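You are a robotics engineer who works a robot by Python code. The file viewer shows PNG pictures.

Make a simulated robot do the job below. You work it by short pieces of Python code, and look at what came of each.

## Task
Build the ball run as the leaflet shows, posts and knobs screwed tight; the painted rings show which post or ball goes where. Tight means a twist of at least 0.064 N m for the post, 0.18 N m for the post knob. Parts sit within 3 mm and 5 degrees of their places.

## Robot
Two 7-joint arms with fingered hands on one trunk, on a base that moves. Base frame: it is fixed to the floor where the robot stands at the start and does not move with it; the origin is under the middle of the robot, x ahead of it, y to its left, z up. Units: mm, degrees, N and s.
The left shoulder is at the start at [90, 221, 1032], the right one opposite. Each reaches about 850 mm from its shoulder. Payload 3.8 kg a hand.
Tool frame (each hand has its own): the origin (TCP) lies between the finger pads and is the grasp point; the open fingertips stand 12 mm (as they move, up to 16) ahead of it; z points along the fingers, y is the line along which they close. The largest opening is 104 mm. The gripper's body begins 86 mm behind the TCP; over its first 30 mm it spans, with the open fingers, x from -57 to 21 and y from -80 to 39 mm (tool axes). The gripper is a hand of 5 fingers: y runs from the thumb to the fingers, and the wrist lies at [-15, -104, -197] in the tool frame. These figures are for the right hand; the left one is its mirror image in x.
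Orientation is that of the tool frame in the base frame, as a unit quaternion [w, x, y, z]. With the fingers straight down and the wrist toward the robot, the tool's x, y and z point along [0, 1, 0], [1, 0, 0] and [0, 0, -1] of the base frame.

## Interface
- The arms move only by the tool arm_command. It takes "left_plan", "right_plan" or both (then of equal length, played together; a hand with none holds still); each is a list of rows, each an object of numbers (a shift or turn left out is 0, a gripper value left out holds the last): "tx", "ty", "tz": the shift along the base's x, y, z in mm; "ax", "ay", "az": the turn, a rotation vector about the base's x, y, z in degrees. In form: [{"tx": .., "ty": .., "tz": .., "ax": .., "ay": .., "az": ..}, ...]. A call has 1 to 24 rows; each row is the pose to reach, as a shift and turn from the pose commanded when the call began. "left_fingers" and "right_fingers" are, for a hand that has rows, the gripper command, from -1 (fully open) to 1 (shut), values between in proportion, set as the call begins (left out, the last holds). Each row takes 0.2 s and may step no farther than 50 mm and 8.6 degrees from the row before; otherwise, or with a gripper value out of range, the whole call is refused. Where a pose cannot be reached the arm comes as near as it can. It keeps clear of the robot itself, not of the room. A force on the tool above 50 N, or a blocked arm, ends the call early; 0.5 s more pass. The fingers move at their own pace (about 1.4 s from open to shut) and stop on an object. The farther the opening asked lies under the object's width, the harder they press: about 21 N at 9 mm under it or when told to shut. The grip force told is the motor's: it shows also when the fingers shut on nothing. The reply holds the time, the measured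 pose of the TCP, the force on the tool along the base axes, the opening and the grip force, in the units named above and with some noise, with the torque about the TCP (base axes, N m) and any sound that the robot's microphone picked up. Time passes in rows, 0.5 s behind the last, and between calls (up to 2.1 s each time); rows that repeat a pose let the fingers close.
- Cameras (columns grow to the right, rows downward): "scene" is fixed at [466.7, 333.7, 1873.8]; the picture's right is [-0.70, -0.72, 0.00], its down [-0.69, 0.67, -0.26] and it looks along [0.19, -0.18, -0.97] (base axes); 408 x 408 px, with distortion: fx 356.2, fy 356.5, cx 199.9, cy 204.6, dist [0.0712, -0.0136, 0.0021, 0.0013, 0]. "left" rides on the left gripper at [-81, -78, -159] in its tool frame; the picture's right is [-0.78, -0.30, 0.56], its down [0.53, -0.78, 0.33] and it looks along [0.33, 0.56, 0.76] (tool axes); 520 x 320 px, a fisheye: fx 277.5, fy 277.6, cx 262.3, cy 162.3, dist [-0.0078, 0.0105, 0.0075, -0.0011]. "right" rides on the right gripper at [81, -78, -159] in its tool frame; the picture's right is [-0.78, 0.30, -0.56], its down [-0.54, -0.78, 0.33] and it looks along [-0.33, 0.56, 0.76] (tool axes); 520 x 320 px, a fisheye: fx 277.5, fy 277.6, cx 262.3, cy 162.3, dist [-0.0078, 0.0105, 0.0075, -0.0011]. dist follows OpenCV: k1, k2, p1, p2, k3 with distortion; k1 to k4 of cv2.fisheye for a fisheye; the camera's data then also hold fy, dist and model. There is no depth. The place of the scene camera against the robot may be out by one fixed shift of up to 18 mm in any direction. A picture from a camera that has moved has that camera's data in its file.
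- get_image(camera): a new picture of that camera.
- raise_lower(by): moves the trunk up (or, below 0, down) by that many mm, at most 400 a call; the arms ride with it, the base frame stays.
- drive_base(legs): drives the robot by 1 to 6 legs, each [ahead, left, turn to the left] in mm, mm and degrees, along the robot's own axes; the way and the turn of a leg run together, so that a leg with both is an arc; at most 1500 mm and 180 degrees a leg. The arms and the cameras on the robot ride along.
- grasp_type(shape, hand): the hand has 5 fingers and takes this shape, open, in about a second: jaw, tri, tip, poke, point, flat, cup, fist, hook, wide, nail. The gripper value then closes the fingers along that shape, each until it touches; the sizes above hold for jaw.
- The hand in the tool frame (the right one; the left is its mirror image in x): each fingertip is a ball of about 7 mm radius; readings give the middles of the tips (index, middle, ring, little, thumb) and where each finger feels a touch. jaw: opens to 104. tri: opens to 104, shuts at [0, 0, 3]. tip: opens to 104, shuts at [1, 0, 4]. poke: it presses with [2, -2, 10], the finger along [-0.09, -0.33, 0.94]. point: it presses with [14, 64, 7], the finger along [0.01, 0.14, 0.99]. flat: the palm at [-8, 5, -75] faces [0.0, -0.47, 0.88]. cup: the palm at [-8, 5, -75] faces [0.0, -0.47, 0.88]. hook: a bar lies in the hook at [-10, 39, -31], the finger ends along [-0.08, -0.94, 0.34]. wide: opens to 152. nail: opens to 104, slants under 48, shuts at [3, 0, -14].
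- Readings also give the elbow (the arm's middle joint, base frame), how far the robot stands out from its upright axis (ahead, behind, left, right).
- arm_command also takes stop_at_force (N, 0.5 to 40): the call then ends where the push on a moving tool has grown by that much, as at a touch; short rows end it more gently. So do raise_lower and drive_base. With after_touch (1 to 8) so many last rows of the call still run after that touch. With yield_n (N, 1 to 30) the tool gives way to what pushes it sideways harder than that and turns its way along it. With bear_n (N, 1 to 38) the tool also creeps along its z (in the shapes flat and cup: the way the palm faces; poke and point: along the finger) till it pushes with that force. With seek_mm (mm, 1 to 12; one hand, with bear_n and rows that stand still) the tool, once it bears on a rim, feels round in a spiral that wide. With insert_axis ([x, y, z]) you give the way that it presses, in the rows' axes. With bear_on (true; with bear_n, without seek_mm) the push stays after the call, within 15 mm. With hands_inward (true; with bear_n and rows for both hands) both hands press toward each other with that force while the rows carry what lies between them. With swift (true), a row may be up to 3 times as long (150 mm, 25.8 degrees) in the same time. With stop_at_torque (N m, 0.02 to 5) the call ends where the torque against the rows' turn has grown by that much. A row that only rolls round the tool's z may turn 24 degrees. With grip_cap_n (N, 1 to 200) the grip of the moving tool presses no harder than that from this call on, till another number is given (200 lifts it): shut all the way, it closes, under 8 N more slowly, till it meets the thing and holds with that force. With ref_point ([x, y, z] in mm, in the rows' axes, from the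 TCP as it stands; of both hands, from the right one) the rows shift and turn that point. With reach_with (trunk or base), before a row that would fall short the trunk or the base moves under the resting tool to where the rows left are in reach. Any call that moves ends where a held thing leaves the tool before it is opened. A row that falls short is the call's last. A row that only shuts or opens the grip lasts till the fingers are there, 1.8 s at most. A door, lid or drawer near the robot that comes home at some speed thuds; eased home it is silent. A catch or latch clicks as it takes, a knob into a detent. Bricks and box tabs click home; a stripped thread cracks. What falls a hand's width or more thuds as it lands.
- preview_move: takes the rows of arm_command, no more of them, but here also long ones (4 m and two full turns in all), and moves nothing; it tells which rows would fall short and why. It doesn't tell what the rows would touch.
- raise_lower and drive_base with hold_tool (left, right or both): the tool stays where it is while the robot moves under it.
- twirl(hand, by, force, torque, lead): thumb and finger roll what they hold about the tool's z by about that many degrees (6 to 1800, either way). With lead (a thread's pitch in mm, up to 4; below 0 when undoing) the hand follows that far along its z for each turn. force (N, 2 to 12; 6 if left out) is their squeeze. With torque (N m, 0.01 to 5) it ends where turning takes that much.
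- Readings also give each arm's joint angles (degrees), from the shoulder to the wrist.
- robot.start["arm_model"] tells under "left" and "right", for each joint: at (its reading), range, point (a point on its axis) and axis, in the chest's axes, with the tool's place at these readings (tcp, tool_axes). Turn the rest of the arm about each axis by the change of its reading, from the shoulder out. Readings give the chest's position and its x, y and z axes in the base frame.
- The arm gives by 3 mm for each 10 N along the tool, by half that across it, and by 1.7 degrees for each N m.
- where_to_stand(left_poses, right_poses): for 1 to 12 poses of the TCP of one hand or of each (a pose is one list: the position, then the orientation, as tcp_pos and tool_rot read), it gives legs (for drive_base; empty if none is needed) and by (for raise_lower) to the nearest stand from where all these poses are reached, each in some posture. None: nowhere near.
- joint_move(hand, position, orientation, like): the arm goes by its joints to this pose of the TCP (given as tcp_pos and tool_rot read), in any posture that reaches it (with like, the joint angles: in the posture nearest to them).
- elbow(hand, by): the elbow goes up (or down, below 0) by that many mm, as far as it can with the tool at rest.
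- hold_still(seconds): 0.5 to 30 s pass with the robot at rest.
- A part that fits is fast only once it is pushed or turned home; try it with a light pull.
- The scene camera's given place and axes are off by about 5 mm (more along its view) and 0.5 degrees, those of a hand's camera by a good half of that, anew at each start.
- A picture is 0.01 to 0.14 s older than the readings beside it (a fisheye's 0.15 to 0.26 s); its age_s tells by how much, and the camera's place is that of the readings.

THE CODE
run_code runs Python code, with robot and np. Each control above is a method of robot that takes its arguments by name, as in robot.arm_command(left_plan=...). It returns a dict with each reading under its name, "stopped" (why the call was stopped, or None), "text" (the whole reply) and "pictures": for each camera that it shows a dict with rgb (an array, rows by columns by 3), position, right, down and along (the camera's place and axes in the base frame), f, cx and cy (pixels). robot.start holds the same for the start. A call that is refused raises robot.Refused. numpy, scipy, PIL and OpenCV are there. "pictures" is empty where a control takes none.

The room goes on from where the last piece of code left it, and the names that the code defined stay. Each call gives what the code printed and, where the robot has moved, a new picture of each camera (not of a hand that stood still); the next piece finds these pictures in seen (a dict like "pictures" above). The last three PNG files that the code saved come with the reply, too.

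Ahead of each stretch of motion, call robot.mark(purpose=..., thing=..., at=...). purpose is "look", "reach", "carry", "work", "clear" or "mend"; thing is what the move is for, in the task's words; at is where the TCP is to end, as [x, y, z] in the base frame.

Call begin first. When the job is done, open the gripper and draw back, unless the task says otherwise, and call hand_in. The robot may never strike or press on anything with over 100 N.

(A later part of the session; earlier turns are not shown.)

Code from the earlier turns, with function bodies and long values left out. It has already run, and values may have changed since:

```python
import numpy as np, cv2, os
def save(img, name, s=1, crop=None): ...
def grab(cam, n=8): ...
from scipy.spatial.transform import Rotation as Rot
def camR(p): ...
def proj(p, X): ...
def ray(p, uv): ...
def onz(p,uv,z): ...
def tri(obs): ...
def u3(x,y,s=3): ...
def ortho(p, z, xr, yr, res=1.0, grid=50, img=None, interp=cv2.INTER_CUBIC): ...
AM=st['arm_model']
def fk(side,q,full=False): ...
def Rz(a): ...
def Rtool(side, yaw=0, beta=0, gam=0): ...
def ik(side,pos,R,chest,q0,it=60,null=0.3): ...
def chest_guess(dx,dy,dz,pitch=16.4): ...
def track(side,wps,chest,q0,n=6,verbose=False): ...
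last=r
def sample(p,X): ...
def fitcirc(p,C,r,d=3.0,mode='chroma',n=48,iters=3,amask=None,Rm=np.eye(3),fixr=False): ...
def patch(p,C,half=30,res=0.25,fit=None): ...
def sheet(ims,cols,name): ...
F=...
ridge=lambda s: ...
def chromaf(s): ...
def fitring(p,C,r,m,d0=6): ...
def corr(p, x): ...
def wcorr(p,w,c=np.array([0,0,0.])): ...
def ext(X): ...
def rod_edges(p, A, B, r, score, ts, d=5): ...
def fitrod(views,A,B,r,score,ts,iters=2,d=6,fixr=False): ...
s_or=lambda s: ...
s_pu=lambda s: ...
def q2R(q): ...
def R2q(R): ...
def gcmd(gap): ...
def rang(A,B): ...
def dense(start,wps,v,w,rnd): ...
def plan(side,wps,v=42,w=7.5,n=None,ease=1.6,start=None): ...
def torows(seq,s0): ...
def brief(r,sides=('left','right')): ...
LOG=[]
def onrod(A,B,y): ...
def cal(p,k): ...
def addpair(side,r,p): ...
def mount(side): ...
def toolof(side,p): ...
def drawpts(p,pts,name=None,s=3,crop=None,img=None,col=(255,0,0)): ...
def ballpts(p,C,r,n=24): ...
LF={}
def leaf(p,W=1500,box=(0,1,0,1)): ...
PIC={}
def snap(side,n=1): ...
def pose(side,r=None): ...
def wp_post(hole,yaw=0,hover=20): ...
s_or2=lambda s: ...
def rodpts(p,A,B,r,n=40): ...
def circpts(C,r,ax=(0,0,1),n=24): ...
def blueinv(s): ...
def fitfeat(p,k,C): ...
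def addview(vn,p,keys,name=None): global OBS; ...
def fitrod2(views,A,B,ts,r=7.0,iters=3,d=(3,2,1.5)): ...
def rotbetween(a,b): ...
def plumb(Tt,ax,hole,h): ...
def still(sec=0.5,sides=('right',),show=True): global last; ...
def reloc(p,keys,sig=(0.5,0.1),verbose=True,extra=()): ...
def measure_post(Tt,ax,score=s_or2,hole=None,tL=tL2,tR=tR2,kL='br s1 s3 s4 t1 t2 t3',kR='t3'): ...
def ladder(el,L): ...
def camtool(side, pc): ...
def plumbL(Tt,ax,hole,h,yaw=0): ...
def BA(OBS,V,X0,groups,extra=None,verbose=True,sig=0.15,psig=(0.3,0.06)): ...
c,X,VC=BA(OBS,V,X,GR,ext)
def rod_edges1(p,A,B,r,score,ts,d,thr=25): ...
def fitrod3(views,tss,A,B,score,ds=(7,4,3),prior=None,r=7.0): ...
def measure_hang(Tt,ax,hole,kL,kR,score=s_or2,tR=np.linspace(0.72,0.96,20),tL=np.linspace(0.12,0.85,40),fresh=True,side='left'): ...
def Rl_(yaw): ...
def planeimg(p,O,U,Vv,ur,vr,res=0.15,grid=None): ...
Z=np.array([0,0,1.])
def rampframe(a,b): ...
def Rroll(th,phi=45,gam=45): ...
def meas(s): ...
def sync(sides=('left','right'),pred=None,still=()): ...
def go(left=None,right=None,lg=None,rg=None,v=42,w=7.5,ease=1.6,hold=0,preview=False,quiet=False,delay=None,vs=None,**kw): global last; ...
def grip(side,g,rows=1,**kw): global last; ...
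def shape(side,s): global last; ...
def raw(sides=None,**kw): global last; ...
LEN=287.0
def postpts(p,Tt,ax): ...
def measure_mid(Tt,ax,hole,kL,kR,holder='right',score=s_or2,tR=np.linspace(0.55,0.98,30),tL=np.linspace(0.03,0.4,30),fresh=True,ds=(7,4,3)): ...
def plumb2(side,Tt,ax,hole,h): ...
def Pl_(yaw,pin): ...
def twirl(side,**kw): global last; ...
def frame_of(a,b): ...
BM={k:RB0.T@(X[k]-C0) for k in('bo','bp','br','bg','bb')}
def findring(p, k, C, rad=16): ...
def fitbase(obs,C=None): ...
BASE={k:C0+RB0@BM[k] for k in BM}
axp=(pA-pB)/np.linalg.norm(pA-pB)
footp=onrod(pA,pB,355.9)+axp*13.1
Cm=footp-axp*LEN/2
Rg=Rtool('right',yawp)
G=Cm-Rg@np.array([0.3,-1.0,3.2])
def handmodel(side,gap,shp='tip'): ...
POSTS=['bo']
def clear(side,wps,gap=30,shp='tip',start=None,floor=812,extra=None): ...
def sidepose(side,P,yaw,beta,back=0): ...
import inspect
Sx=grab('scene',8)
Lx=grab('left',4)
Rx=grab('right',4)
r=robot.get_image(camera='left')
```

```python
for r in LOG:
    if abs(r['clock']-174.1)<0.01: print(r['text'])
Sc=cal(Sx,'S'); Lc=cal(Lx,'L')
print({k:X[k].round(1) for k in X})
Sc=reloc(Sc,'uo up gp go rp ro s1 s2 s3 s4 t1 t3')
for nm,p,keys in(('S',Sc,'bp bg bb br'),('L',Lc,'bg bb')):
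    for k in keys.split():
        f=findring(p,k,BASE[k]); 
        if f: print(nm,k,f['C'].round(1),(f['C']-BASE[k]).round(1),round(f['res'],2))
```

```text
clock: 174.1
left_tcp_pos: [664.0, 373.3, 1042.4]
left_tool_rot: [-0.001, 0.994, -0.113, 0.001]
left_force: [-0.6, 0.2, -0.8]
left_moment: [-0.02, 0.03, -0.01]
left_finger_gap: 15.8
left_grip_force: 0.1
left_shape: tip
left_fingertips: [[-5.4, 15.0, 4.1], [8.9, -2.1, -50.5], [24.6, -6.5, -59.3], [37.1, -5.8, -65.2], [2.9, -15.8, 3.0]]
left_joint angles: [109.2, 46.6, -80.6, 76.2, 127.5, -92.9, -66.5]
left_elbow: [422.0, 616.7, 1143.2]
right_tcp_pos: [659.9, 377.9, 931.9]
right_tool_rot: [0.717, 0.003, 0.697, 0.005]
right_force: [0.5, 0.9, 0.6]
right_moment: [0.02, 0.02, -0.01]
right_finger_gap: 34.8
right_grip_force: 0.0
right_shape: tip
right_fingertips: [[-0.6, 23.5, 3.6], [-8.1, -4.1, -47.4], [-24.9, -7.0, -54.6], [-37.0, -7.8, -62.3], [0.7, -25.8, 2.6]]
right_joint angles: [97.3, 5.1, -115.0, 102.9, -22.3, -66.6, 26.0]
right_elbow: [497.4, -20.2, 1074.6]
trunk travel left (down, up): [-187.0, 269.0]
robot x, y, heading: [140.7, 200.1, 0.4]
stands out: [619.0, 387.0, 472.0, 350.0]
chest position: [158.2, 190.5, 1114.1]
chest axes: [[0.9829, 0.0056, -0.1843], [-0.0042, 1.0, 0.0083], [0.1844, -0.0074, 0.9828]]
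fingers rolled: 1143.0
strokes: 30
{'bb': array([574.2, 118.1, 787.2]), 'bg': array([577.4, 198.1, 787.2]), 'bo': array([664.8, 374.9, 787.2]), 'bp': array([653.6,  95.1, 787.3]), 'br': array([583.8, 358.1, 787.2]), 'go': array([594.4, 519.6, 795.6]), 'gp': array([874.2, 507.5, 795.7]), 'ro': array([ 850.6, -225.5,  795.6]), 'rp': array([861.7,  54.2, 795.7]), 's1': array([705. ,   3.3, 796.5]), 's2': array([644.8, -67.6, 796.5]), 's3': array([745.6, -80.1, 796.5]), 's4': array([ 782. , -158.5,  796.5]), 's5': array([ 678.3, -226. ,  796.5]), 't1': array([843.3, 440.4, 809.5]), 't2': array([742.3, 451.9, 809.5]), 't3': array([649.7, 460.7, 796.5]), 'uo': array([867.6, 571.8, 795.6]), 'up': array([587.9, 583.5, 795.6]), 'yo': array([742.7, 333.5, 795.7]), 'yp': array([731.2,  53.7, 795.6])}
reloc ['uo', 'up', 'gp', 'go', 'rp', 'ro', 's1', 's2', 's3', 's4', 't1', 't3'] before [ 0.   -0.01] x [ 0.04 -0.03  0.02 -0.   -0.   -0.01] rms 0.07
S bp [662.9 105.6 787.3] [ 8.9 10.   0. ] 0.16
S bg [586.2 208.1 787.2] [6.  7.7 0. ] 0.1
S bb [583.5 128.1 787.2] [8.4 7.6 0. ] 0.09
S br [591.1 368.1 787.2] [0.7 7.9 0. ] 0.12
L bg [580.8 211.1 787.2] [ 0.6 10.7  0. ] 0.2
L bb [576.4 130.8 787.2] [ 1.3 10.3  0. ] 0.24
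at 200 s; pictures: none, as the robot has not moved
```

```python
fitbase([(Sc,'bp bg bb br')])
print(POSTS, G, Rg, footp, axp, Cm)
Rc=reloc(cal(Rx,'R'),'t1')
drawpts(Rc,postpts(Rc,footp+axp*LEN,axp),'a.png',2,col=(0,255,255))
t,R=pose('left'); print(t,R)
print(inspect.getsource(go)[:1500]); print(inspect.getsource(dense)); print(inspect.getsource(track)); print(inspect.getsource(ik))
```

```text
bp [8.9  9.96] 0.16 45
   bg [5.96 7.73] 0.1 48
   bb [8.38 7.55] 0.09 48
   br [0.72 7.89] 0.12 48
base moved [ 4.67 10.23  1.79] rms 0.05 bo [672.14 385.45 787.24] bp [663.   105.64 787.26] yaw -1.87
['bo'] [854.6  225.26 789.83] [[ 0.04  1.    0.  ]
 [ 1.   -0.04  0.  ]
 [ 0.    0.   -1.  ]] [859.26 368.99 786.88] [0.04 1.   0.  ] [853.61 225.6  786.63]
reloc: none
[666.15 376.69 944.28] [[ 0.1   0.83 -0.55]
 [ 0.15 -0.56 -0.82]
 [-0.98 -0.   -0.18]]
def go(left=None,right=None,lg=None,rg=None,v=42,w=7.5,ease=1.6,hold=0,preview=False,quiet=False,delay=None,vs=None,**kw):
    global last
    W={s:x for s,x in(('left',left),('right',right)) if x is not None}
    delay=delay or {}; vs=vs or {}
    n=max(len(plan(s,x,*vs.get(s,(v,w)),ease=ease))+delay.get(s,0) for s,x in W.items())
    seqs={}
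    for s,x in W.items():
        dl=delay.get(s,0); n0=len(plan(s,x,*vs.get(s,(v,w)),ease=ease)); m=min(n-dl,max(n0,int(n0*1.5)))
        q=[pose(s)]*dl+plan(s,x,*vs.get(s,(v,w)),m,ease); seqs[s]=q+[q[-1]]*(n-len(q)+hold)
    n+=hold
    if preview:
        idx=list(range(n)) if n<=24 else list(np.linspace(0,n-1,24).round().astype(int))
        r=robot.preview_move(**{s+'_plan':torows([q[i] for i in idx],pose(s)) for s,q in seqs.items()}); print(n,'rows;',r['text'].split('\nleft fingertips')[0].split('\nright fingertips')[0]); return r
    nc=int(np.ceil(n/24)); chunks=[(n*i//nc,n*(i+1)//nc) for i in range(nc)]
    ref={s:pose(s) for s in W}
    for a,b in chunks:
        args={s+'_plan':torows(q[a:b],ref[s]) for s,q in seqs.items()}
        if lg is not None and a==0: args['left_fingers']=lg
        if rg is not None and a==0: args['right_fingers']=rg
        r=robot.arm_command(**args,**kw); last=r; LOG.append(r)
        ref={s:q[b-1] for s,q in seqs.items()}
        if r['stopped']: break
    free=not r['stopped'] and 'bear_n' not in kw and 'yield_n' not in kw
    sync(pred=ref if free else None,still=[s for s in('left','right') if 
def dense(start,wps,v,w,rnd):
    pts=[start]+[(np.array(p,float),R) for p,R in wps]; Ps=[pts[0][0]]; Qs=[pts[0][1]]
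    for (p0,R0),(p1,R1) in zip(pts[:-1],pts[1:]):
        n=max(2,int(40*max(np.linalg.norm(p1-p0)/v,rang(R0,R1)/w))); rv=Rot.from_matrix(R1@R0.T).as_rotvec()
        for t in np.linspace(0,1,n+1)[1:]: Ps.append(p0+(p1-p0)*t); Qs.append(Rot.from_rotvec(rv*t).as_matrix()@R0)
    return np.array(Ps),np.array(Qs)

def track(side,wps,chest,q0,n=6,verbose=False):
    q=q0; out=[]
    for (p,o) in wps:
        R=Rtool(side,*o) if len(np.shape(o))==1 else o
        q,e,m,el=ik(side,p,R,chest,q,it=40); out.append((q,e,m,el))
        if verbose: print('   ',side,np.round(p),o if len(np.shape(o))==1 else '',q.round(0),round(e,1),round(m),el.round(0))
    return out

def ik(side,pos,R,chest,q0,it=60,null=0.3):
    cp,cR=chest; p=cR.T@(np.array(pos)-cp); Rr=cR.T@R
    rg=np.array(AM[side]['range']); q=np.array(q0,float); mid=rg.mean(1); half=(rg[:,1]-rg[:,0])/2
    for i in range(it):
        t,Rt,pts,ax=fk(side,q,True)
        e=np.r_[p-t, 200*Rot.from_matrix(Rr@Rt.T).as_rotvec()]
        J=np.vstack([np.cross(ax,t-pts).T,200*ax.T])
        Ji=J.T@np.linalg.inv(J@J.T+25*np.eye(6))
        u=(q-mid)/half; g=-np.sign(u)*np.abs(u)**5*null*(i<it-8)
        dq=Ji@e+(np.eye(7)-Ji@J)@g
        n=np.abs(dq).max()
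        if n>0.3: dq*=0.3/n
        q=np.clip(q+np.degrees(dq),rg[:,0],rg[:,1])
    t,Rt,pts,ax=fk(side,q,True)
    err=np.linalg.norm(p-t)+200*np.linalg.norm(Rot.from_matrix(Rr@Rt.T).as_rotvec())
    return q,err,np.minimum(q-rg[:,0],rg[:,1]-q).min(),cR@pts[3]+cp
at 200 s; pictures: a.png
```

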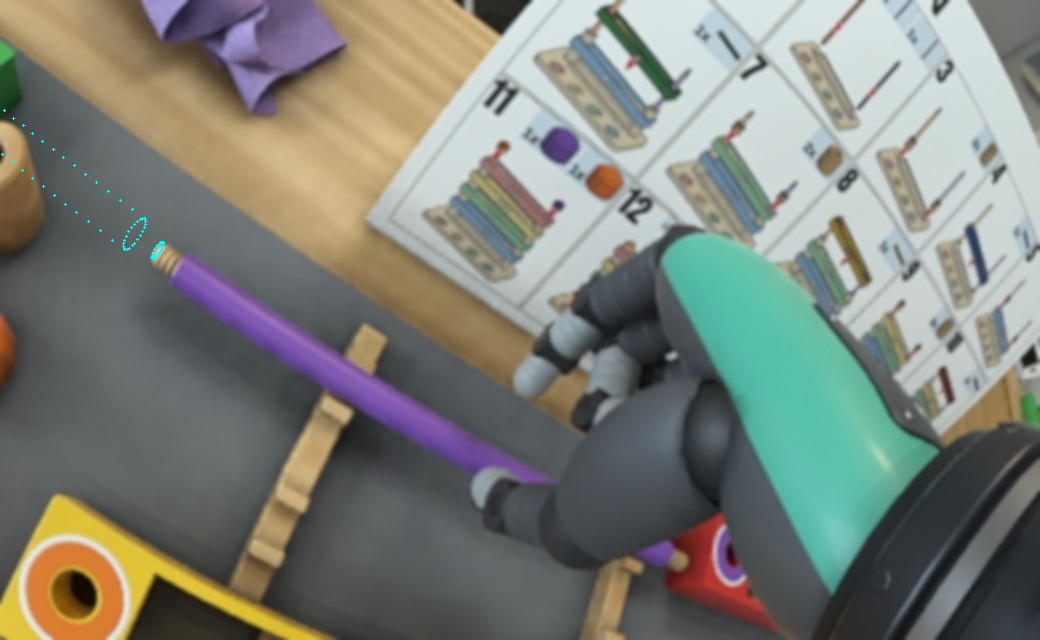

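```python
chest=(np.array(last['chest position']) if 'chest position' in last else None)
print([k for k in last.keys()])
ch=(np.array(last['chest position']),np.array(last['chest axes']).T)
print(AM['right']['range'],AM['left']['range'])
bp=BASE['bp']; bo=BASE['bo']
qr=np.array(last['right_joint angles']); ql=np.array(last['left_joint angles'])
for dy in (0,10,20,30,40):
    R=Rz(dy)@Rroll(-90); P=bp+[0,0,155]
    q,e,m,el=ik('right',P,R,ch,np.array([97.3,5.1,-115,102.9,-22.3,-66.6,26]))
    print(dy,q.round(),round(e,1),round(m),el.round(),'cam',(P+R@[81,-78,-159]).round(),'wrist',(P+R@[-15,-104,-197]).round())
for yaw in (60,40,20,0,-30,-60,-100,-130):
    q,e,m,el=ik('left',bp+[0,0,265],Rl_(yaw),ch,np.array([109.2,46.6,-80.6,76.2,127.5,-92.9,-66.5]))
    print(yaw,q.round(),round(e,1),round(m),el.round())
```

```text
['stopped', 'text', 'clock', 'left_tcp_pos', 'left_tool_rot', 'left_force', 'left_moment', 'left_finger_gap', 'left_grip_force', 'left_shape', 'left_fingertips', 'left_touch', 'left_joint angles', 'left_elbow', 'right_tcp_pos', 'right_tool_rot', 'right_force', 'right_moment', 'right_finger_gap', 'right_grip_force', 'right_shape', 'right_fingertips', 'right_joint angles', 'right_elbow', "left joints allow a turn about the tool's z of", 'trunk travel left (down, up)', 'robot x, y, heading', 'stands out', 'chest position', 'chest axes', 'pictures']
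[[-66.0, 170.0], [-23.0, 147.0], [-147.0, 147.0], [2.0, 144.0], [-164.0, 164.0], [-115.0, 115.0], [-172.0, 172.0]] [[-66.0, 170.0], [-23.0, 147.0], [-147.0, 147.0], [2.0, 144.0], [-164.0, 164.0], [-115.0, 115.0], [-172.0, 172.0]]
0 [ 61.  66. -78. 132. -42. -30.  15.] 0.0 12 [ 313. -285. 1014.] cam [504.  28. 861.] wrist [466.   2. 957.]
10 [ 61.  70. -77. 129. -64. -16.  39.] 0.0 15 [ 301. -294. 1027.] cam [520.   1. 861.] wrist [487. -31. 957.]
20 [  83.   72.  -98.  123. -117.  -17.   97.] 0.0 21 [ 311. -298. 1061.] cam [540. -22. 861.] wrist [513. -59. 957.]
30 [ 105.   68. -121.  116. -138.  -29.  123.] 0.0 26 [ 331. -292. 1097.] cam [564. -41. 861.] wrist [544. -83. 957.]
40 [ 114.   63. -131.  108. -147.  -43.  134.] 0.0 16 [ 353. -279. 1118.] cam [591. -56. 861.] wrist [ 579. -101.  957.]
60 [ 131.  -15. -106.   55.   96. -109.  120.] 0.0 6 [ 439.  311. 1239.]
40 [ 131.   -6. -102.   70.   89. -101.  109.] 0.0 14 [ 447.  354. 1249.]
20 [128.   3. -97.  81.  81. -93.  96.] 0.0 22 [ 457.  397. 1241.]
0 [123.  10. -91.  89.  76. -86.  79.] 0.0 29 [ 467.  435. 1219.]
-30 [113.  18. -81.  92.  77. -76.  47.] 0.0 39 [ 474.  474. 1177.]
-60 [106.  19. -73.  85.  89. -72.   8.] 0.0 42 [ 479.  480. 1143.]
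-100 [103.   9. -66.  63. 107. -85. -43.] 0.0 30 [ 488.  432. 1131.]
-130 [ 108.   -6.  -68.   33.  115. -104.  -80.] 0.0 11 [ 479.  352. 1157.]
at 200 s; pictures: none, as the robot has not moved
```

```python
t,R=pose('left'); lean=-R[:,2].copy(); lean[2]=0; lean/=np.linalg.norm(lean)
P1=t+lean*48
wl=[(P1,R),(P1+[-5,5,95],Rtool('left',-25,55)),(np.array([668,415,1125.]),Rtool('left',-10,25)),(np.array([660,300,1135.]),Rtool('left',5,5)),(bp+[0,0,338],Rl_(20))]
clear('left',wl[:1],gap=46); clear('left',wl[1:],gap=46,start=wl[0])
o=track('left',wl,ch,ql,verbose=True)
# right: lift and roll
Rins=Rroll(-90)
wr=[(G+[0,0,45],Rg),(np.array([790,190,905.]),Rot.from_matrix([Rg,Rins]).mean([0.65,0.35]).as_matrix()),(np.array([710,130,950.]),Rot.from_matrix([Rg,Rins]).mean([0.2,0.8]).as_matrix()),(bp+[0,0,143.5+16],Rins)]
rod=np.array([[x,0,3,7] for x in np.linspace(-143,143,15)])
clear('right',wr,gap=12,start=(G,Rg),extra=rod); clear('right',wr[1:],gap=12,start=wr[0],extra=rod)
o=track('right',wr,ch,qr,verbose=True)
Ps,Qs=dense((G,Rg),wr,42,7.5,0)
for i in range(0,len(Ps),len(Ps)//16): print(Ps[i].round(),(Ps[i]+Qs[i]@[143,0,3]).round(),(Ps[i]+Qs[i]@[-143,0,3]).round())
print(LF)
```

```text
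left bo: 12 mm at 0.00 part [  9.  10. -36.] | lowest z 898 part [ 45.  18. -48.] at [712. 412. 908.] | leaflet 227
left bo: 28 mm at 0.31 part [-0. 30.  3.] | lowest z 898 part [ 45.  18. -48.] at [739. 452. 908.] | leaflet 226
    left [693. 416. 944.]  [ 57.  33. -16.  51. 117. -97.  -2.] 0.0 18 [395. 566. 957.]
    left [ 688.  421. 1039.]  [ 61.  49. -21.  80. 110. -84.  12.] 0.0 31 [ 366.  627. 1003.]
    left [ 668.  415. 1125.]  [ 93.  63. -49. 100.  96. -81.  35.] 0.0 34 [ 347.  663. 1110.]
    left [ 660.  300. 1135.]  [126.  44. -82. 104.  82. -90.  67.] 0.0 25 [ 403.  591. 1213.]
    left [ 663.  106. 1125.]  [135.   1. -94.  73.  87. -97.  88.] 0.0 18 [ 439.  386. 1270.]
right bo: 52 mm at 0.22 part [  81.  -78. -159.] | lowest z 779 part [  0. -13.   3.] at [842. 226. 787.] | leaflet 56
right bo: 52 mm at 0.16 part [  81.  -78. -159.] | lowest z 797 part [143.   0.   3.] at [666. 106. 804.] | leaflet 79
    right [855. 225. 835.]  [ 88.  -5. -75.  36.  42. -63.  49.] 0.0 18 [ 480.   25. 1047.]
    right [790. 190. 905.]  [ 87.  19. -81.  88.  24. -75.  48.] 0.0 40 [ 476.  -98. 1040.]
    right [710. 130. 950.]  [ 72.  54. -83. 125. -24. -42.  14.] 0.0 19 [ 371. -249. 1012.]
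    right [663. 106. 947.]  [ 57.  66. -74. 133. -39. -29.  12.] 0.0 11 [ 309. -285. 1008.]
[855. 225. 790.] [860. 368. 787.] [849.  82. 787.]
[854. 225. 835.] [860. 368. 832.] [849.  82. 833.]
[838. 216. 853.] [832. 358. 838.] [844.  74. 862.]
[822. 208. 870.] [806. 347. 843.] [839.  67. 892.]
[806. 199. 888.] [782. 334. 847.] [832.  62. 922.]
[790. 190. 905.] [759. 319. 851.] [824.  60. 953.]
[781. 184. 910.] [744. 305. 843.] [821.  61. 971.]
[773. 177. 915.] [732. 289. 835.] [817.  63. 989.]
[764. 171. 920.] [721. 272. 828.] [ 811.   67. 1007.]
[756. 164. 924.] [713. 254. 822.] [ 803.   72. 1023.]
[747. 158. 929.] [706. 235. 816.] [ 793.   78. 1039.]
[738. 151. 934.] [700. 216. 812.] [ 781.   85. 1053.]
[730. 145. 939.] [697. 196. 809.] [ 768.   92. 1066.]
[721. 138. 944.] [695. 176. 808.] [ 752.   99. 1078.]
[712. 132. 949.] [695. 156. 809.] [ 736.  106. 1087.]
[690. 120. 949.] [682. 131. 806.] [ 704.  107. 1090.]
{'bl': array([941.22, 301.61, 764.34]), 'br': array([ 924.17, -115.37,  765.95]), 'tl': array([1090.73,  297.82, 1024.43]), 'tr': array([1073.46, -121.54, 1029.26])}
at 200 s; pictures: none, as the robot has not moved
```

```python
robot.mark(purpose='reach',thing='purple post',at=[float(x) for x in G])
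r=go(left=wl[:2],right=[(G,Rg)],lg=gcmd(46),delay={'left':3},vs={'right':(12,7.5),'left':(34,7.5)},hold=1)
print(r['right_force'],r['right_fingertips'])
Rx=snap('right',2); save(Rx['rgb'],'r.png',s=2)
```

```text
stopped: None | clock 204.6
  left [689.1, 421.5, 1041.3] [0.246, 0.748, 0.477, -0.39] F [0.5, 0.6, -0.3] M [-0.01, 0.01, -0.01] gap 44.3 grip 0.0 
     q [67.5, 55.8, -34.5, 79.3, 120.1, -78.0, 9.5] elbow [363.0, 655.2, 1028.4]
  right [856.2, 225.9, 789.9] [-0.001, 0.719, 0.695, 0.002] F [0.4, 0.1, -0.5] M [-0.01, -0.01, 0.0] gap 30.8 grip 0.0 
     q [85.9, -6.6, -82.1, 31.0, 46.2, -55.8, 50.4] elbow [481.7, 41.3, 1036.8]
   > left joints allow a turn about the tool's z of: [70.0, -110.0]
   > right joints allow a turn about the tool's z of: [10.0, -40.0]
  at left [ 690.1   422.81 1041.89] err [2.08 1.35 2.61] [ 0.1   0.17 -0.12]
  at right [855.06 225.42 789.41] err [ 0.45  0.15 -0.42] [ 0.14 -0.03  0.14]
[0.4, 0.1, -0.5] [[-0.2, 21.8, 4.1], [-9.1, -4.2, -46.9], [-24.9, -7.0, -54.6], [-35.9, -7.8, -62.1], [-0.2, -23.0, 2.7]]
at 205 s; pictures: scene, right, left, r.png
```

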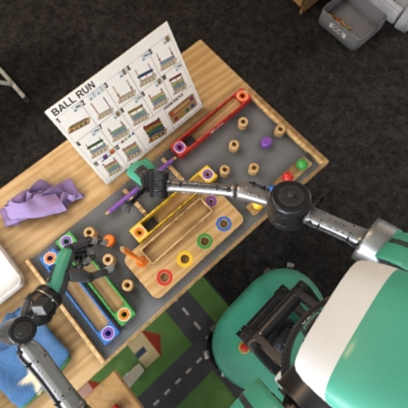

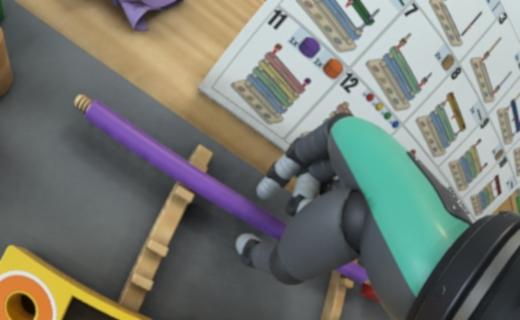

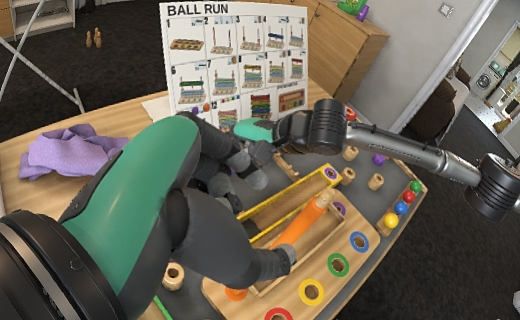

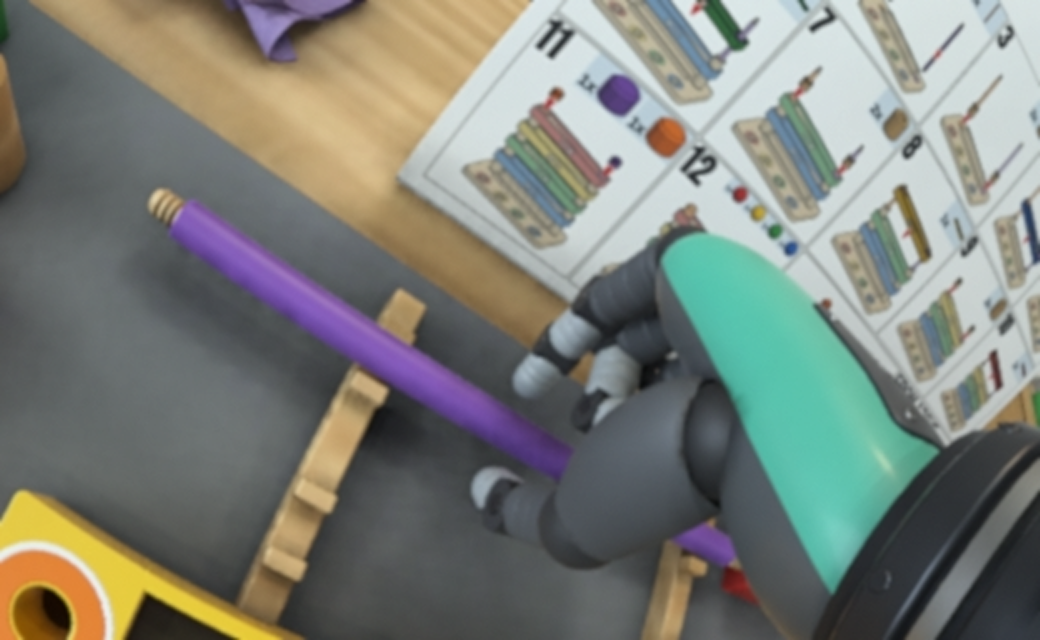

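```python
r=go(left=wl[2:3],right=[pose('right')],rg=1.0,vs={'left':(20,6)},hold=1)
print(r['right_force'],r['right_fingertips'],r.get('right_touch'))
Rx=snap('right',2); save(Rx['rgb'],'r.png',s=2)
Sx=grab('scene',8); Sc=reloc(cal(Sx,'S'),'uo up gp go rp ro s1 s2 s3 s4 t1 t3'); fitbase([(Sc,'bp bg bb br')])
```

```text
stopped: None | clock 206.9
  left [669.2, 414.5, 1123.0] [0.143, 0.748, 0.627, -0.164] F [-1.3, 0.6, -0.4] M [0.0, -0.02, -0.02] gap 44.3 grip 0.0 
     q [86.6, 60.7, -40.1, 100.4, 91.9, -83.9, 35.4] elbow [365.1, 671.6, 1090.4]
  right [856.0, 226.0, 789.7] [-0.001, 0.719, 0.695, 0.002] F [-0.7, 0.3, 0.2] M [0.02, -0.06, -0.04] gap 10.6 grip 10.1 
     q [85.9, -6.7, -82.1, 31.0, 46.2, -55.8, 50.4] elbow [481.7, 41.3, 1036.8]
   > right_touch: [[0.8, 6.4, 3.4], -, -, -, [-1.0, -8.0, 3.1]]
   > left joints allow a turn about the tool's z of: [100.0, -130.0]
   > right joints allow a turn about the tool's z of: [10.0, -40.0]
  at left [ 669.01  414.84 1123.91] err [ 1.01 -0.16 -1.09] [-0.11 -0.25  0.01]
  at right [855.16 225.54 789.11] err [ 0.11  0.12 -0.3 ] [ 0.07 -0.01  0.07]
[-0.7, 0.3, 0.2] [[0.8, 9.9, 4.4], [-8.0, -4.1, -55.2], [-25.3, -6.0, -62.8], [-35.8, -7.4, -68.9], [-0.3, -13.8, 3.6]] [[0.8, 6.4, 3.4], None, None, None, [-1.0, -8.0, 3.1]]
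reloc ['uo', 'up', 'gp', 'go', 'rp', 'ro', 's1', 's2', 's3', 's4', 't1', 't3'] before [-0.03 -0.01] x [ 0.06 -0.04  0.04 -0.    0.   -0.01] rms 0.07
   bp [-0.49 -0.24] 0.11 48
   bg [-0.04  0.11] 0.11 48
   bb [-0.09  0.03] 0.1 48
   br [-0.15  0.03] 0.13 48
base moved [-0.15 -0.08 -0.06] rms 0.08 bo [672.13 385.37 787.24] bp [662.71 105.57 787.26] yaw -1.93
at 207 s; pictures: scene, right, left, r.png
```

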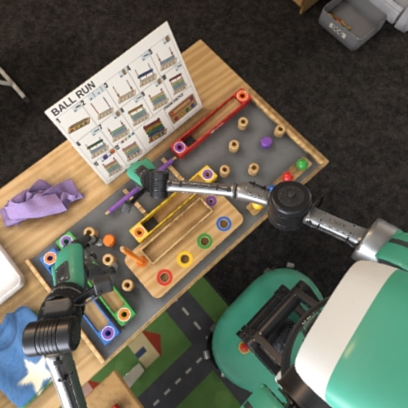

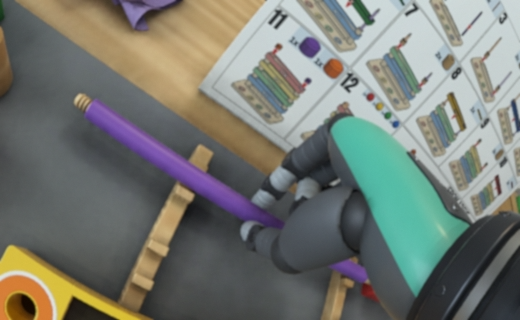

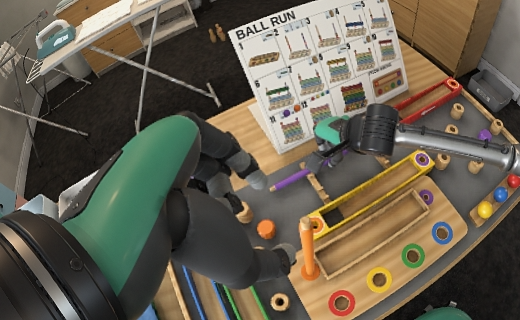

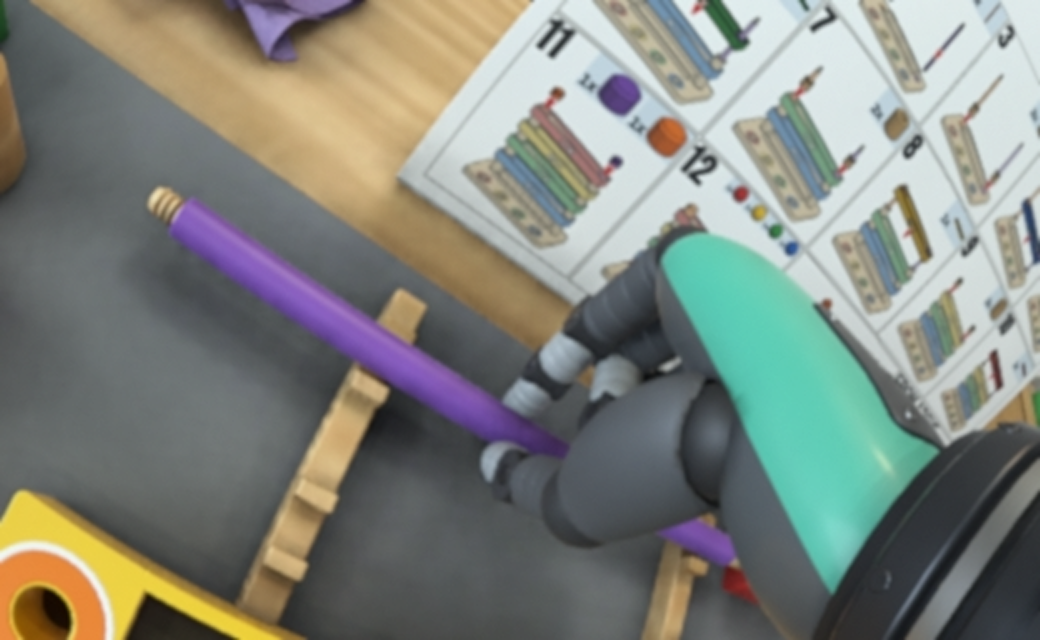

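```python
Rc=cal(Rx,'R')
ss=np.arange(-4,22,1.0); c=sample(Rc,np.array([footp-axp*s for s in ss]))
for s,x in zip(ss,c): print(s,x.round(),end=' | ')
bp=BASE['bp']; bo=BASE['bo']
t,R=pose('right'); pin=np.array([0,-0.8,3.2])
Pins=bp+[0,0,143.5+17]-Rins@pin
wr=[(t+[0,0,50],R),(np.array([790,190,925.]),Rot.from_matrix([Rg,Rins]).mean([0.65,0.35]).as_matrix()),(np.array([695,122,972.]),Rot.from_matrix([Rg,Rins]).mean([0.15,0.85]).as_matrix()),(Pins+[3,1,12],Rins),(Pins,Rins)]
wl2=[(np.array([660,300,1140.]),Rtool('left',5,5)),(Pl_(20,bp+[0,0,350]),Rl_(20))]
Ps,Qs=dense((t,R),wr,42,7.5,0); print()
for i in range(0,len(Ps),len(Ps)//16): print(Ps[i].round(),(Ps[i]+Qs[i]@[143,0,3]).round(),(Ps[i]+Qs[i]@[-143,0,3]).round())
go(left=wl2,right=wr,preview=True,delay={'left':6})
```

```text
-4.0 [101. 107. 108.] | -3.0 [100. 107. 107.] | -2.0 [100. 104. 102.] | -1.0 [123. 121. 108.] | 0.0 [200. 190. 160.] | 1.0 [235. 221. 180.] | 2.0 [214. 195. 152.] | 3.0 [167. 144. 101.] | 4.0 [196. 173. 130.] | 5.0 [202. 178. 137.] | 6.0 [157. 133.  93.] | 7.0 [187. 165. 124.] | 8.0 [196. 174. 138.] | 9.0 [136. 116.  90.] | 10.0 [165. 142. 145.] | 11.0 [169. 139. 189.] | 12.0 [138. 100. 183.] | 13.0 [136.  96. 188.] | 14.0 [136.  96. 190.] | 15.0 [136.  96. 189.] | 16.0 [137.  97. 190.] | 17.0 [136.  97. 188.] | 18.0 [135.  96. 187.] | 19.0 [135.  97. 187.] | 20.0 [134.  95. 187.] | 21.0 [135.  95. 187.] | 
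[855. 226. 789.] [860. 368. 787.] [850.  83. 786.]
[855. 226. 836.] [860. 368. 833.] [850.  83. 832.]
[840. 217. 859.] [834. 359. 846.] [846.  74. 867.]
[823. 208. 881.] [808. 348. 855.] [840.  68. 902.]
[807. 199. 903.] [782. 334. 863.] [832.  63. 938.]
[790. 190. 925.] [759. 319. 871.] [824.  60. 973.]
[780. 183. 930.] [743. 304. 863.] [820.  60. 992.]
[770. 176. 935.] [729. 287. 855.] [ 814.   63. 1010.]
[760. 169. 940.] [717. 269. 847.] [ 807.   66. 1028.]
[750. 162. 945.] [708. 250. 841.] [ 798.   71. 1045.]
[741. 155. 949.] [700. 231. 835.] [ 786.   77. 1060.]
[731. 148. 954.] [693. 210. 831.] [ 773.   83. 1075.]
[721. 140. 959.] [689. 189. 829.] [ 758.   90. 1088.]
[711. 133. 964.] [687. 169. 828.] [ 741.   97. 1099.]
[701. 126. 969.] [685. 148. 829.] [ 723.  104. 1109.]
[684. 117. 968.] [679. 126. 825.] [ 695.  108. 1110.]
[660. 106. 948.] [663. 106. 805.] [ 663.  106. 1091.]
20 rows; every row is in reach
at 207 s; pictures: scene
```

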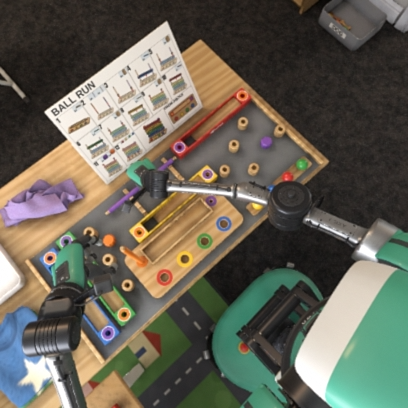

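```python
robot.mark(purpose='carry',thing='purple post',at=[float(x) for x in Pins])
r=go(left=wl2,right=wr,delay={'left':6},vs={'right':(30,6.8),'left':(36,7)},hold=1)
print(r['right_force'],r['right_fingertips'],r.get('right_touch'))
snap('left',3); snap('right',3); save(PIC['left']['rgb'],'l.png',s=2); save(PIC['right']['rgb'],'r.png',s=2)
```

```text
stopped: None | clock 212.5
  left [663.4, 105.4, 1138.4] [-0.001, 0.572, 0.82, 0.0] F [0.1, 0.1, -1.1] M [-0.03, 0.01, 0.01] gap 44.3 grip 0.1 
     q [130.5, -0.1, -86.6, 70.5, 79.9, -102.2, 86.2] elbow [458.3, 393.7, 1253.0]
  right [659.7, 105.5, 948.3] [0.709, 0.001, 0.705, 0.001] F [0.4, 0.6, -0.4] M [0.02, 0.0, -0.01] gap 9.2 grip 10.4 
     q [102.2, 64.0, -121.5, 133.5, -47.9, -41.9, 33.6] elbow [357.1, -272.4, 1094.8]
   > right_touch: [[1.4, 7.2, 4.1], -, -, -, [-0.4, -7.7, 2.4]]
   > left joints allow a turn about the tool's z of: [140.0, -40.0]
   > right joints allow a turn about the tool's z of: [220.0, -190.0]
  at left [ 663.68  105.62 1139.49] err [ 0.05 -0.92 -0.77] [0.04 0.03 0.09]
  at right [659.17 106.25 947.77] err [-0.34 -0.12  0.02] [ 0.08 -0.14  0.03]
[0.4, 0.6, -0.4] [[1.4, 11.1, 3.9], [-8.0, -2.3, -57.7], [-24.8, -3.3, -64.6], [-36.9, -5.9, -70.1], [-0.3, -12.9, 3.3]] [[1.4, 7.2, 4.1], None, None, None, [-0.4, -7.7, 2.4]]
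at 213 s; pictures: scene, right, left, l.png, r.png
```

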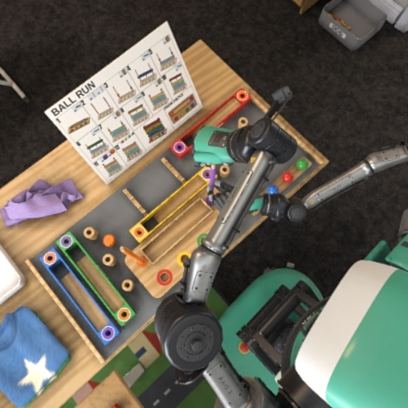

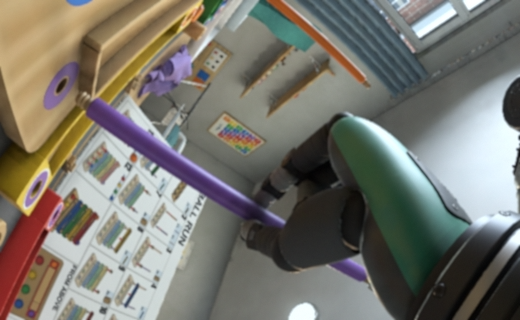

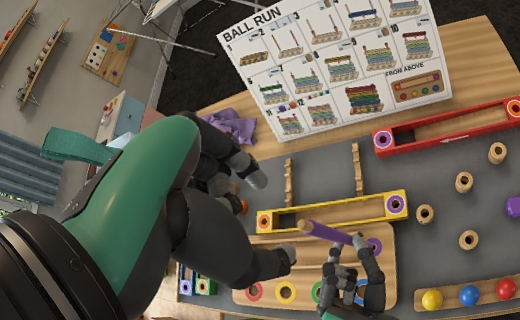

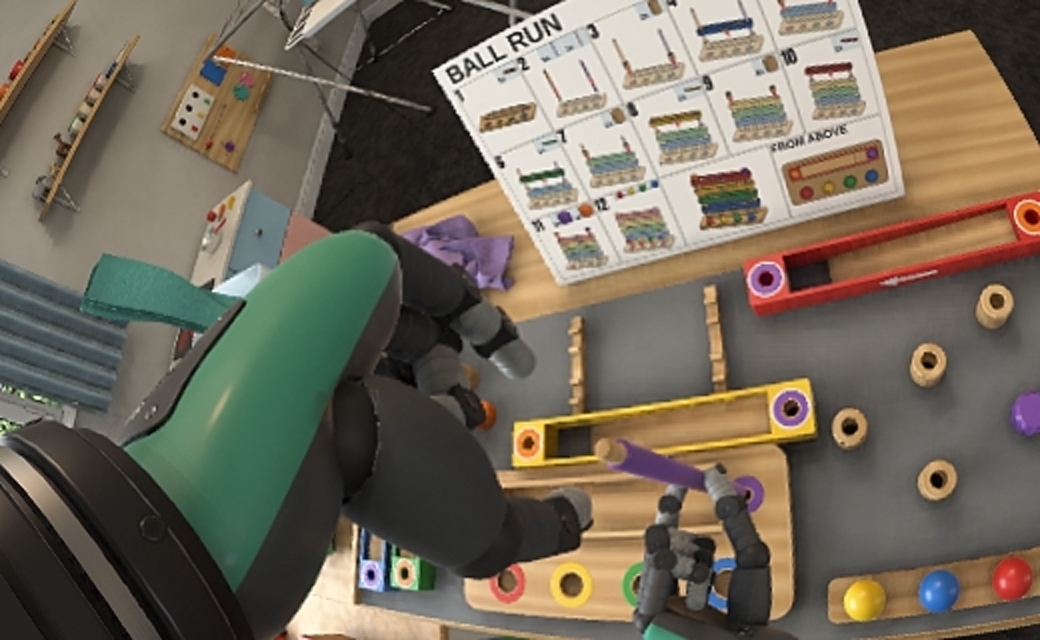

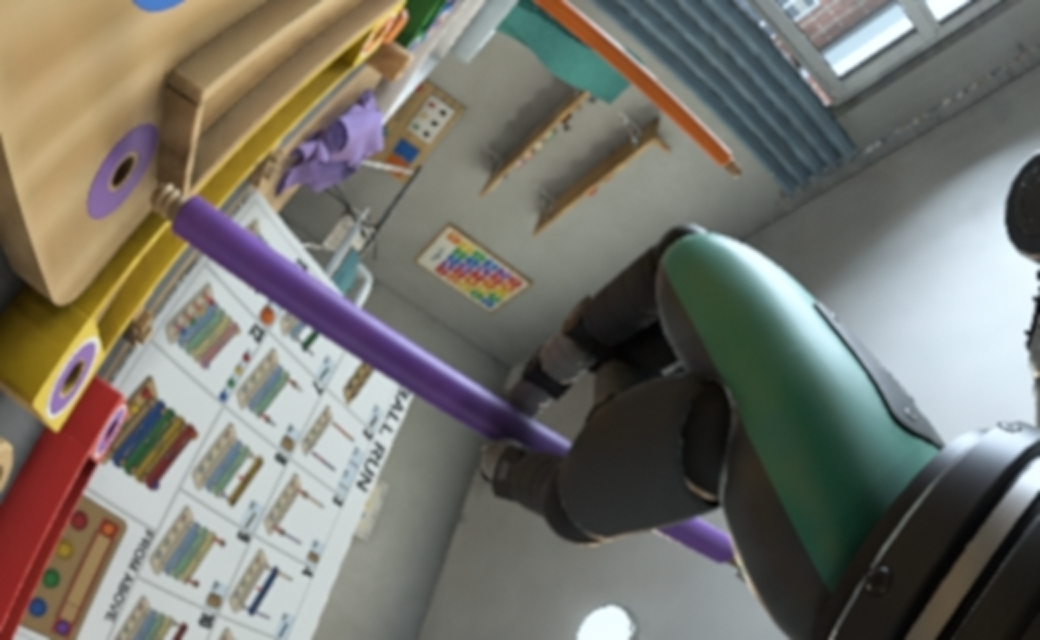

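```python
for k in ('bo','bp','br','bg','bb'): X[k]=BASE[k].copy()
Lc=reloc(cal(PIC['left'],'L'),'rp ro s1 s2 s3 s4 br',sig=(0.6,0.12))
for k in ('yo','yp'):
    for p,nm in((Sc,'S'),(Lc,'L')):
        best=None
        for dx in (0,5,10):
            for dy in (-4,0,4):
                f=fitfeat(p,k,X[k]+[dx,dy,0])
                if f and (best is None or f['res']<best['res']): best=f
        print(k,nm,best['C'].round(1),round(best['res'],2),best['n'])
        if nm=='S': new=best['C']
    X[k]=np.array([new[0],new[1],795.6])
t,R=pose('right'); Tt=t+R@[-143.5,-0.5,3.2]; ax=-R[:,0]
Tt,ax=measure_mid(Tt,ax,bp,'rp ro s1 s2 s3 s4 yo yp','bp yp',score=s_pu,fresh=False)
```

```text
reloc ['rp', 'ro', 's1', 's2', 's3', 's4', 'br'] before [0.59 0.46] x [ 0.02 -0.17  0.84  0.02 -0.08 -0.08] rms 0.14
yo S [742.8 333.4 795.7] 0.21 48
yo L [743.2 333.4 795.7] 0.3 48
yp S [731.8  53.4 795.6] 0.2 48
yp L [732.1  53.6 795.6] 0.11 48
reloc ['rp', 'ro', 's1', 's2', 's3', 's4', 'yo', 'yp'] before [0.59 0.41] x [ 0.07 -0.21  0.72 -0.01 -0.09 -0.11] rms 0.13
reloc: none
top [ 665.34  107.36 1091.29] tip-hole [ 1.75  3.71 17.04] lean [ 0.18 -0.38] [0.26 0.02] 0.15 [58, 60] pin off [ 2.04 -3.45 -0.03]
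at 213 s; pictures: a.png, b.png
```

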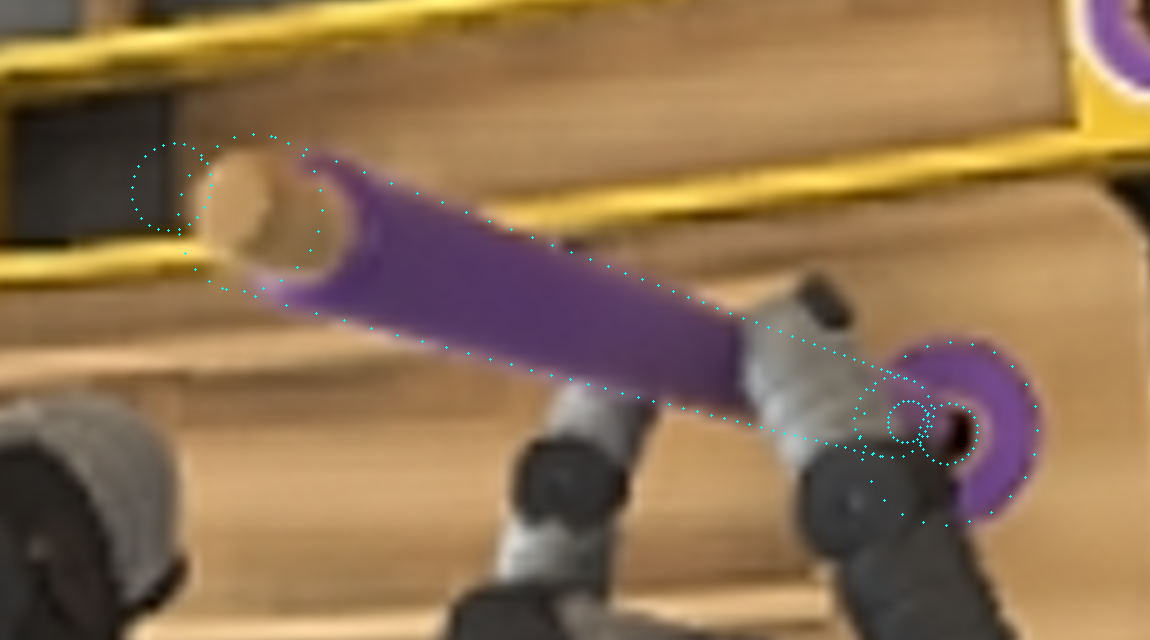

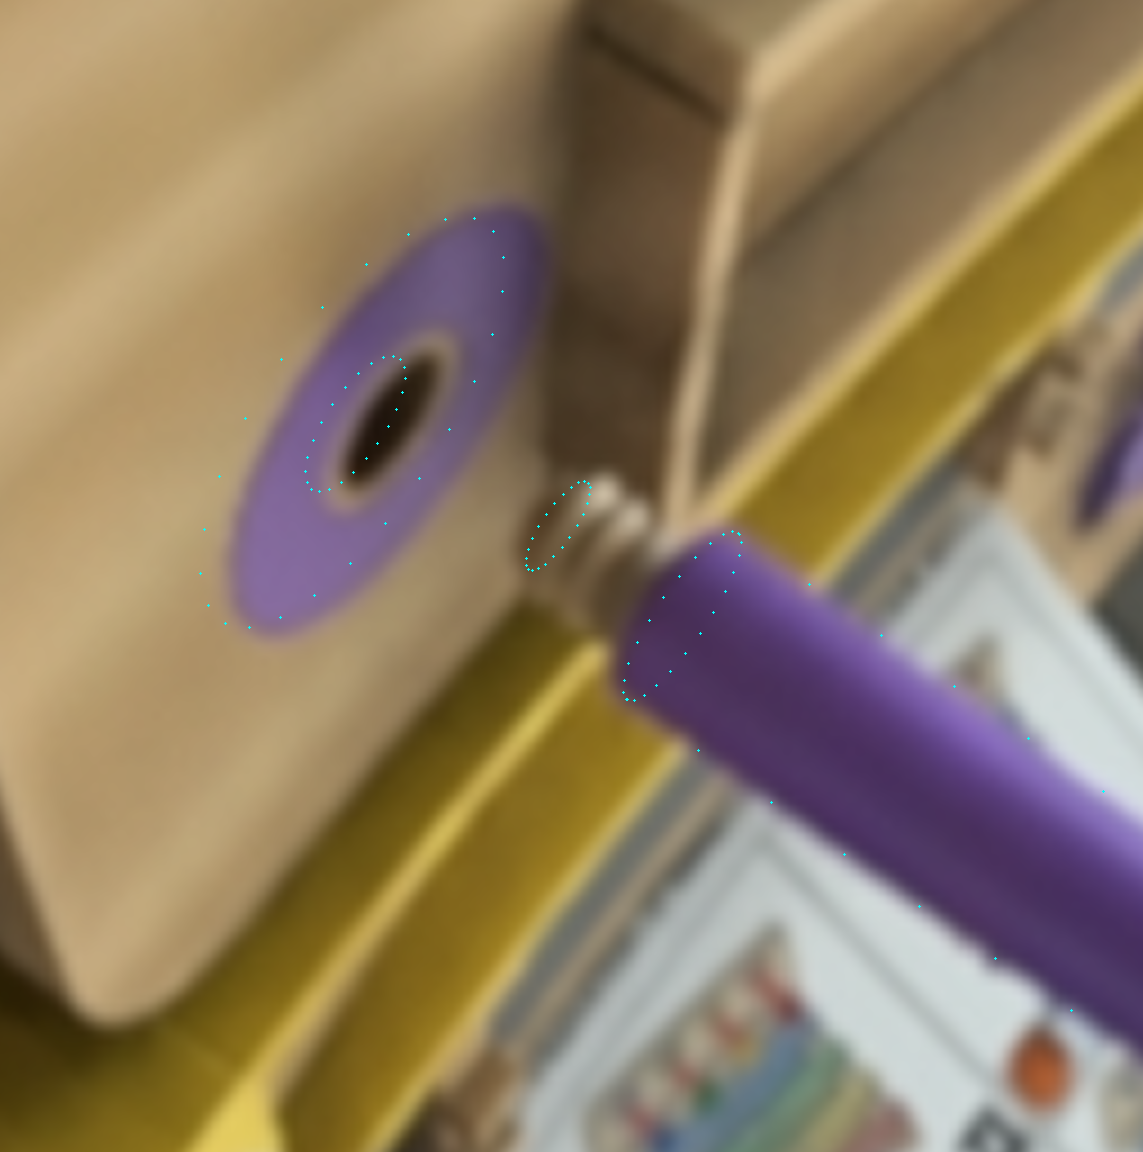

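```python
print(F)
R0=cal(PIC['right'],'R')
for k in ('bp','yp','rp'):
    best=[]
    for dx in (0,4,8,12,16):
        for dy in (-4,0,4):
            f=fitfeat(R0,k,X[k]+[dx,dy,0])
            if f: best.append((round(f['res'],2),f['n'],(f['C']-X[k]).round(1),(f['uv']-proj(R0,X[k][None])[0]).round(2),round(f.get('r',0),1)))
    best.sort(key=lambda x:x[0]); print(k); [print('   ',b) for b in best[:5]]
```

```text
{'bo': ([660, 372, 793], 17, 'chroma'), 'bp': ([649, 94, 793], 17, 'chroma'), 'br': ([581, 354, 793], 23, 'chroma'), 'by': ([578, 275, 793], 23, 'chroma'), 'bg': ([575, 196, 793], 23, 'chroma'), 'bb': ([572, 118, 793], 23, 'chroma'), 'yo': ([739, 331, 803], 18.5, 'white'), 'yp': ([727, 53, 803], 18.5, 'white'), 'rp': ([857, 54, 803], 18.5, 'white'), 'ro': ([845, -226, 803], 18.5, 'white'), 'gp': ([872, 501, 803], 18.5, 'white'), 'go': ([592, 514, 803], 18.5, 'white'), 'uo': ([866, 566, 803], 18.5, 'white'), 'up': ([586, 579, 803], 18.5, 'white')}
bp
    (np.float64(0.14), 48, array([4.5, 4.1, 0. ]), array([ 4.3 , -0.28]), np.float64(18.0))
    (np.float64(0.14), 48, array([4.5, 4.1, 0. ]), array([ 4.31, -0.28]), np.float64(18.0))
    (np.float64(0.15), 48, array([4.6, 4.2, 0. ]), array([ 4.32, -0.28]), np.float64(18.0))
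    (np.float64(0.15), 48, array([4.5, 4.2, 0. ]), array([ 4.31, -0.29]), np.float64(18.0))
    (np.float64(0.15), 48, array([4.6, 4.2, 0. ]), array([ 4.32, -0.29]), np.float64(18.0))
yp
    (np.float64(0.19), 48, array([7.2, 1.7, 0. ]), array([2.65, 0.57]), np.float64(17.5))
    (np.float64(0.19), 48, array([7.2, 1.7, 0. ]), array([2.64, 0.57]), np.float64(17.5))
    (np.float64(0.19), 48, array([7.2, 1.7, 0. ]), array([2.64, 0.57]), np.float64(17.5))
    (np.float64(0.19), 48, array([7.2, 1.7, 0. ]), array([2.65, 0.58]), np.float64(17.5))
    (np.float64(0.19), 48, array([7.2, 1.7, 0. ]), array([2.65, 0.57]), np.float64(17.5))
rp
    (np.float64(0.31), 25, array([11.8,  1. ,  0. ]), array([1.56, 0.84]), np.float64(17.7))
    (np.float64(0.33), 25, array([11.8,  1.1,  0. ]), array([1.57, 0.83]), np.float64(17.7))
    (np.float64(0.38), 25, array([11.8,  1.1,  0. ]), array([1.57, 0.83]), np.float64(17.8))
    (np.float64(0.38), 25, array([11.8,  1. ,  0. ]), array([1.56, 0.86]), np.float64(17.8))
    (np.float64(0.39), 25, array([11.9,  1. ,  0. ]), array([1.57, 0.85]), np.float64(17.8))
at 213 s; pictures: none, as the robot has not moved
```

```python
ex=[]
for k,d in(('bp',[4.5,4.1,0]),('yp',[7.2,1.7,0]),('rp',[11.8,1,0])):
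    f=fitfeat(R0,k,X[k]+d); ex.append((k,X[k],f['uv']))
Rc=reloc(R0,'',sig=(2.5,0.15),extra=ex)
Lc=reloc(cal(PIC['left'],'L'),'rp ro s1 s2 s3 s4 yo yp br',sig=(0.6,0.12))
pts=np.vstack([postpts(Rc,bo+[0,0,275],Z),circpts(bp,16.7),circpts(X['yp'],17.3),circpts(X['rp'],17.3),circpts(X['yo'],17.3),circpts(BASE['bb'],22.7)])
drawpts(Rc,pts,'a.png',4,(0,0,390,250),col=(0,255,255))
print(camtool('right',Rc)[0],camtool('right',R0)[0],pose('right')[0],camtool('left',Lc)[0],pose('left')[0])
```

```text
reloc ['bp', 'yp', 'rp'] before [2.84 0.37] x [-4.09  0.09 -0.21  0.2   0.15 -0.07] rms 0.06
reloc ['rp', 'ro', 's1', 's2', 's3', 's4', 'yo', 'yp', 'br'] before [0.54 0.4 ] x [ 0.05 -0.16  0.83  0.01 -0.08 -0.09] rms 0.13
[659.94 105.88 944.36] [658.2  106.52 947.45] [659.17 106.25 947.77] [ 664.45  104.79 1138.48] [ 663.68  105.62 1139.49]
at 213 s; pictures: a.png
```

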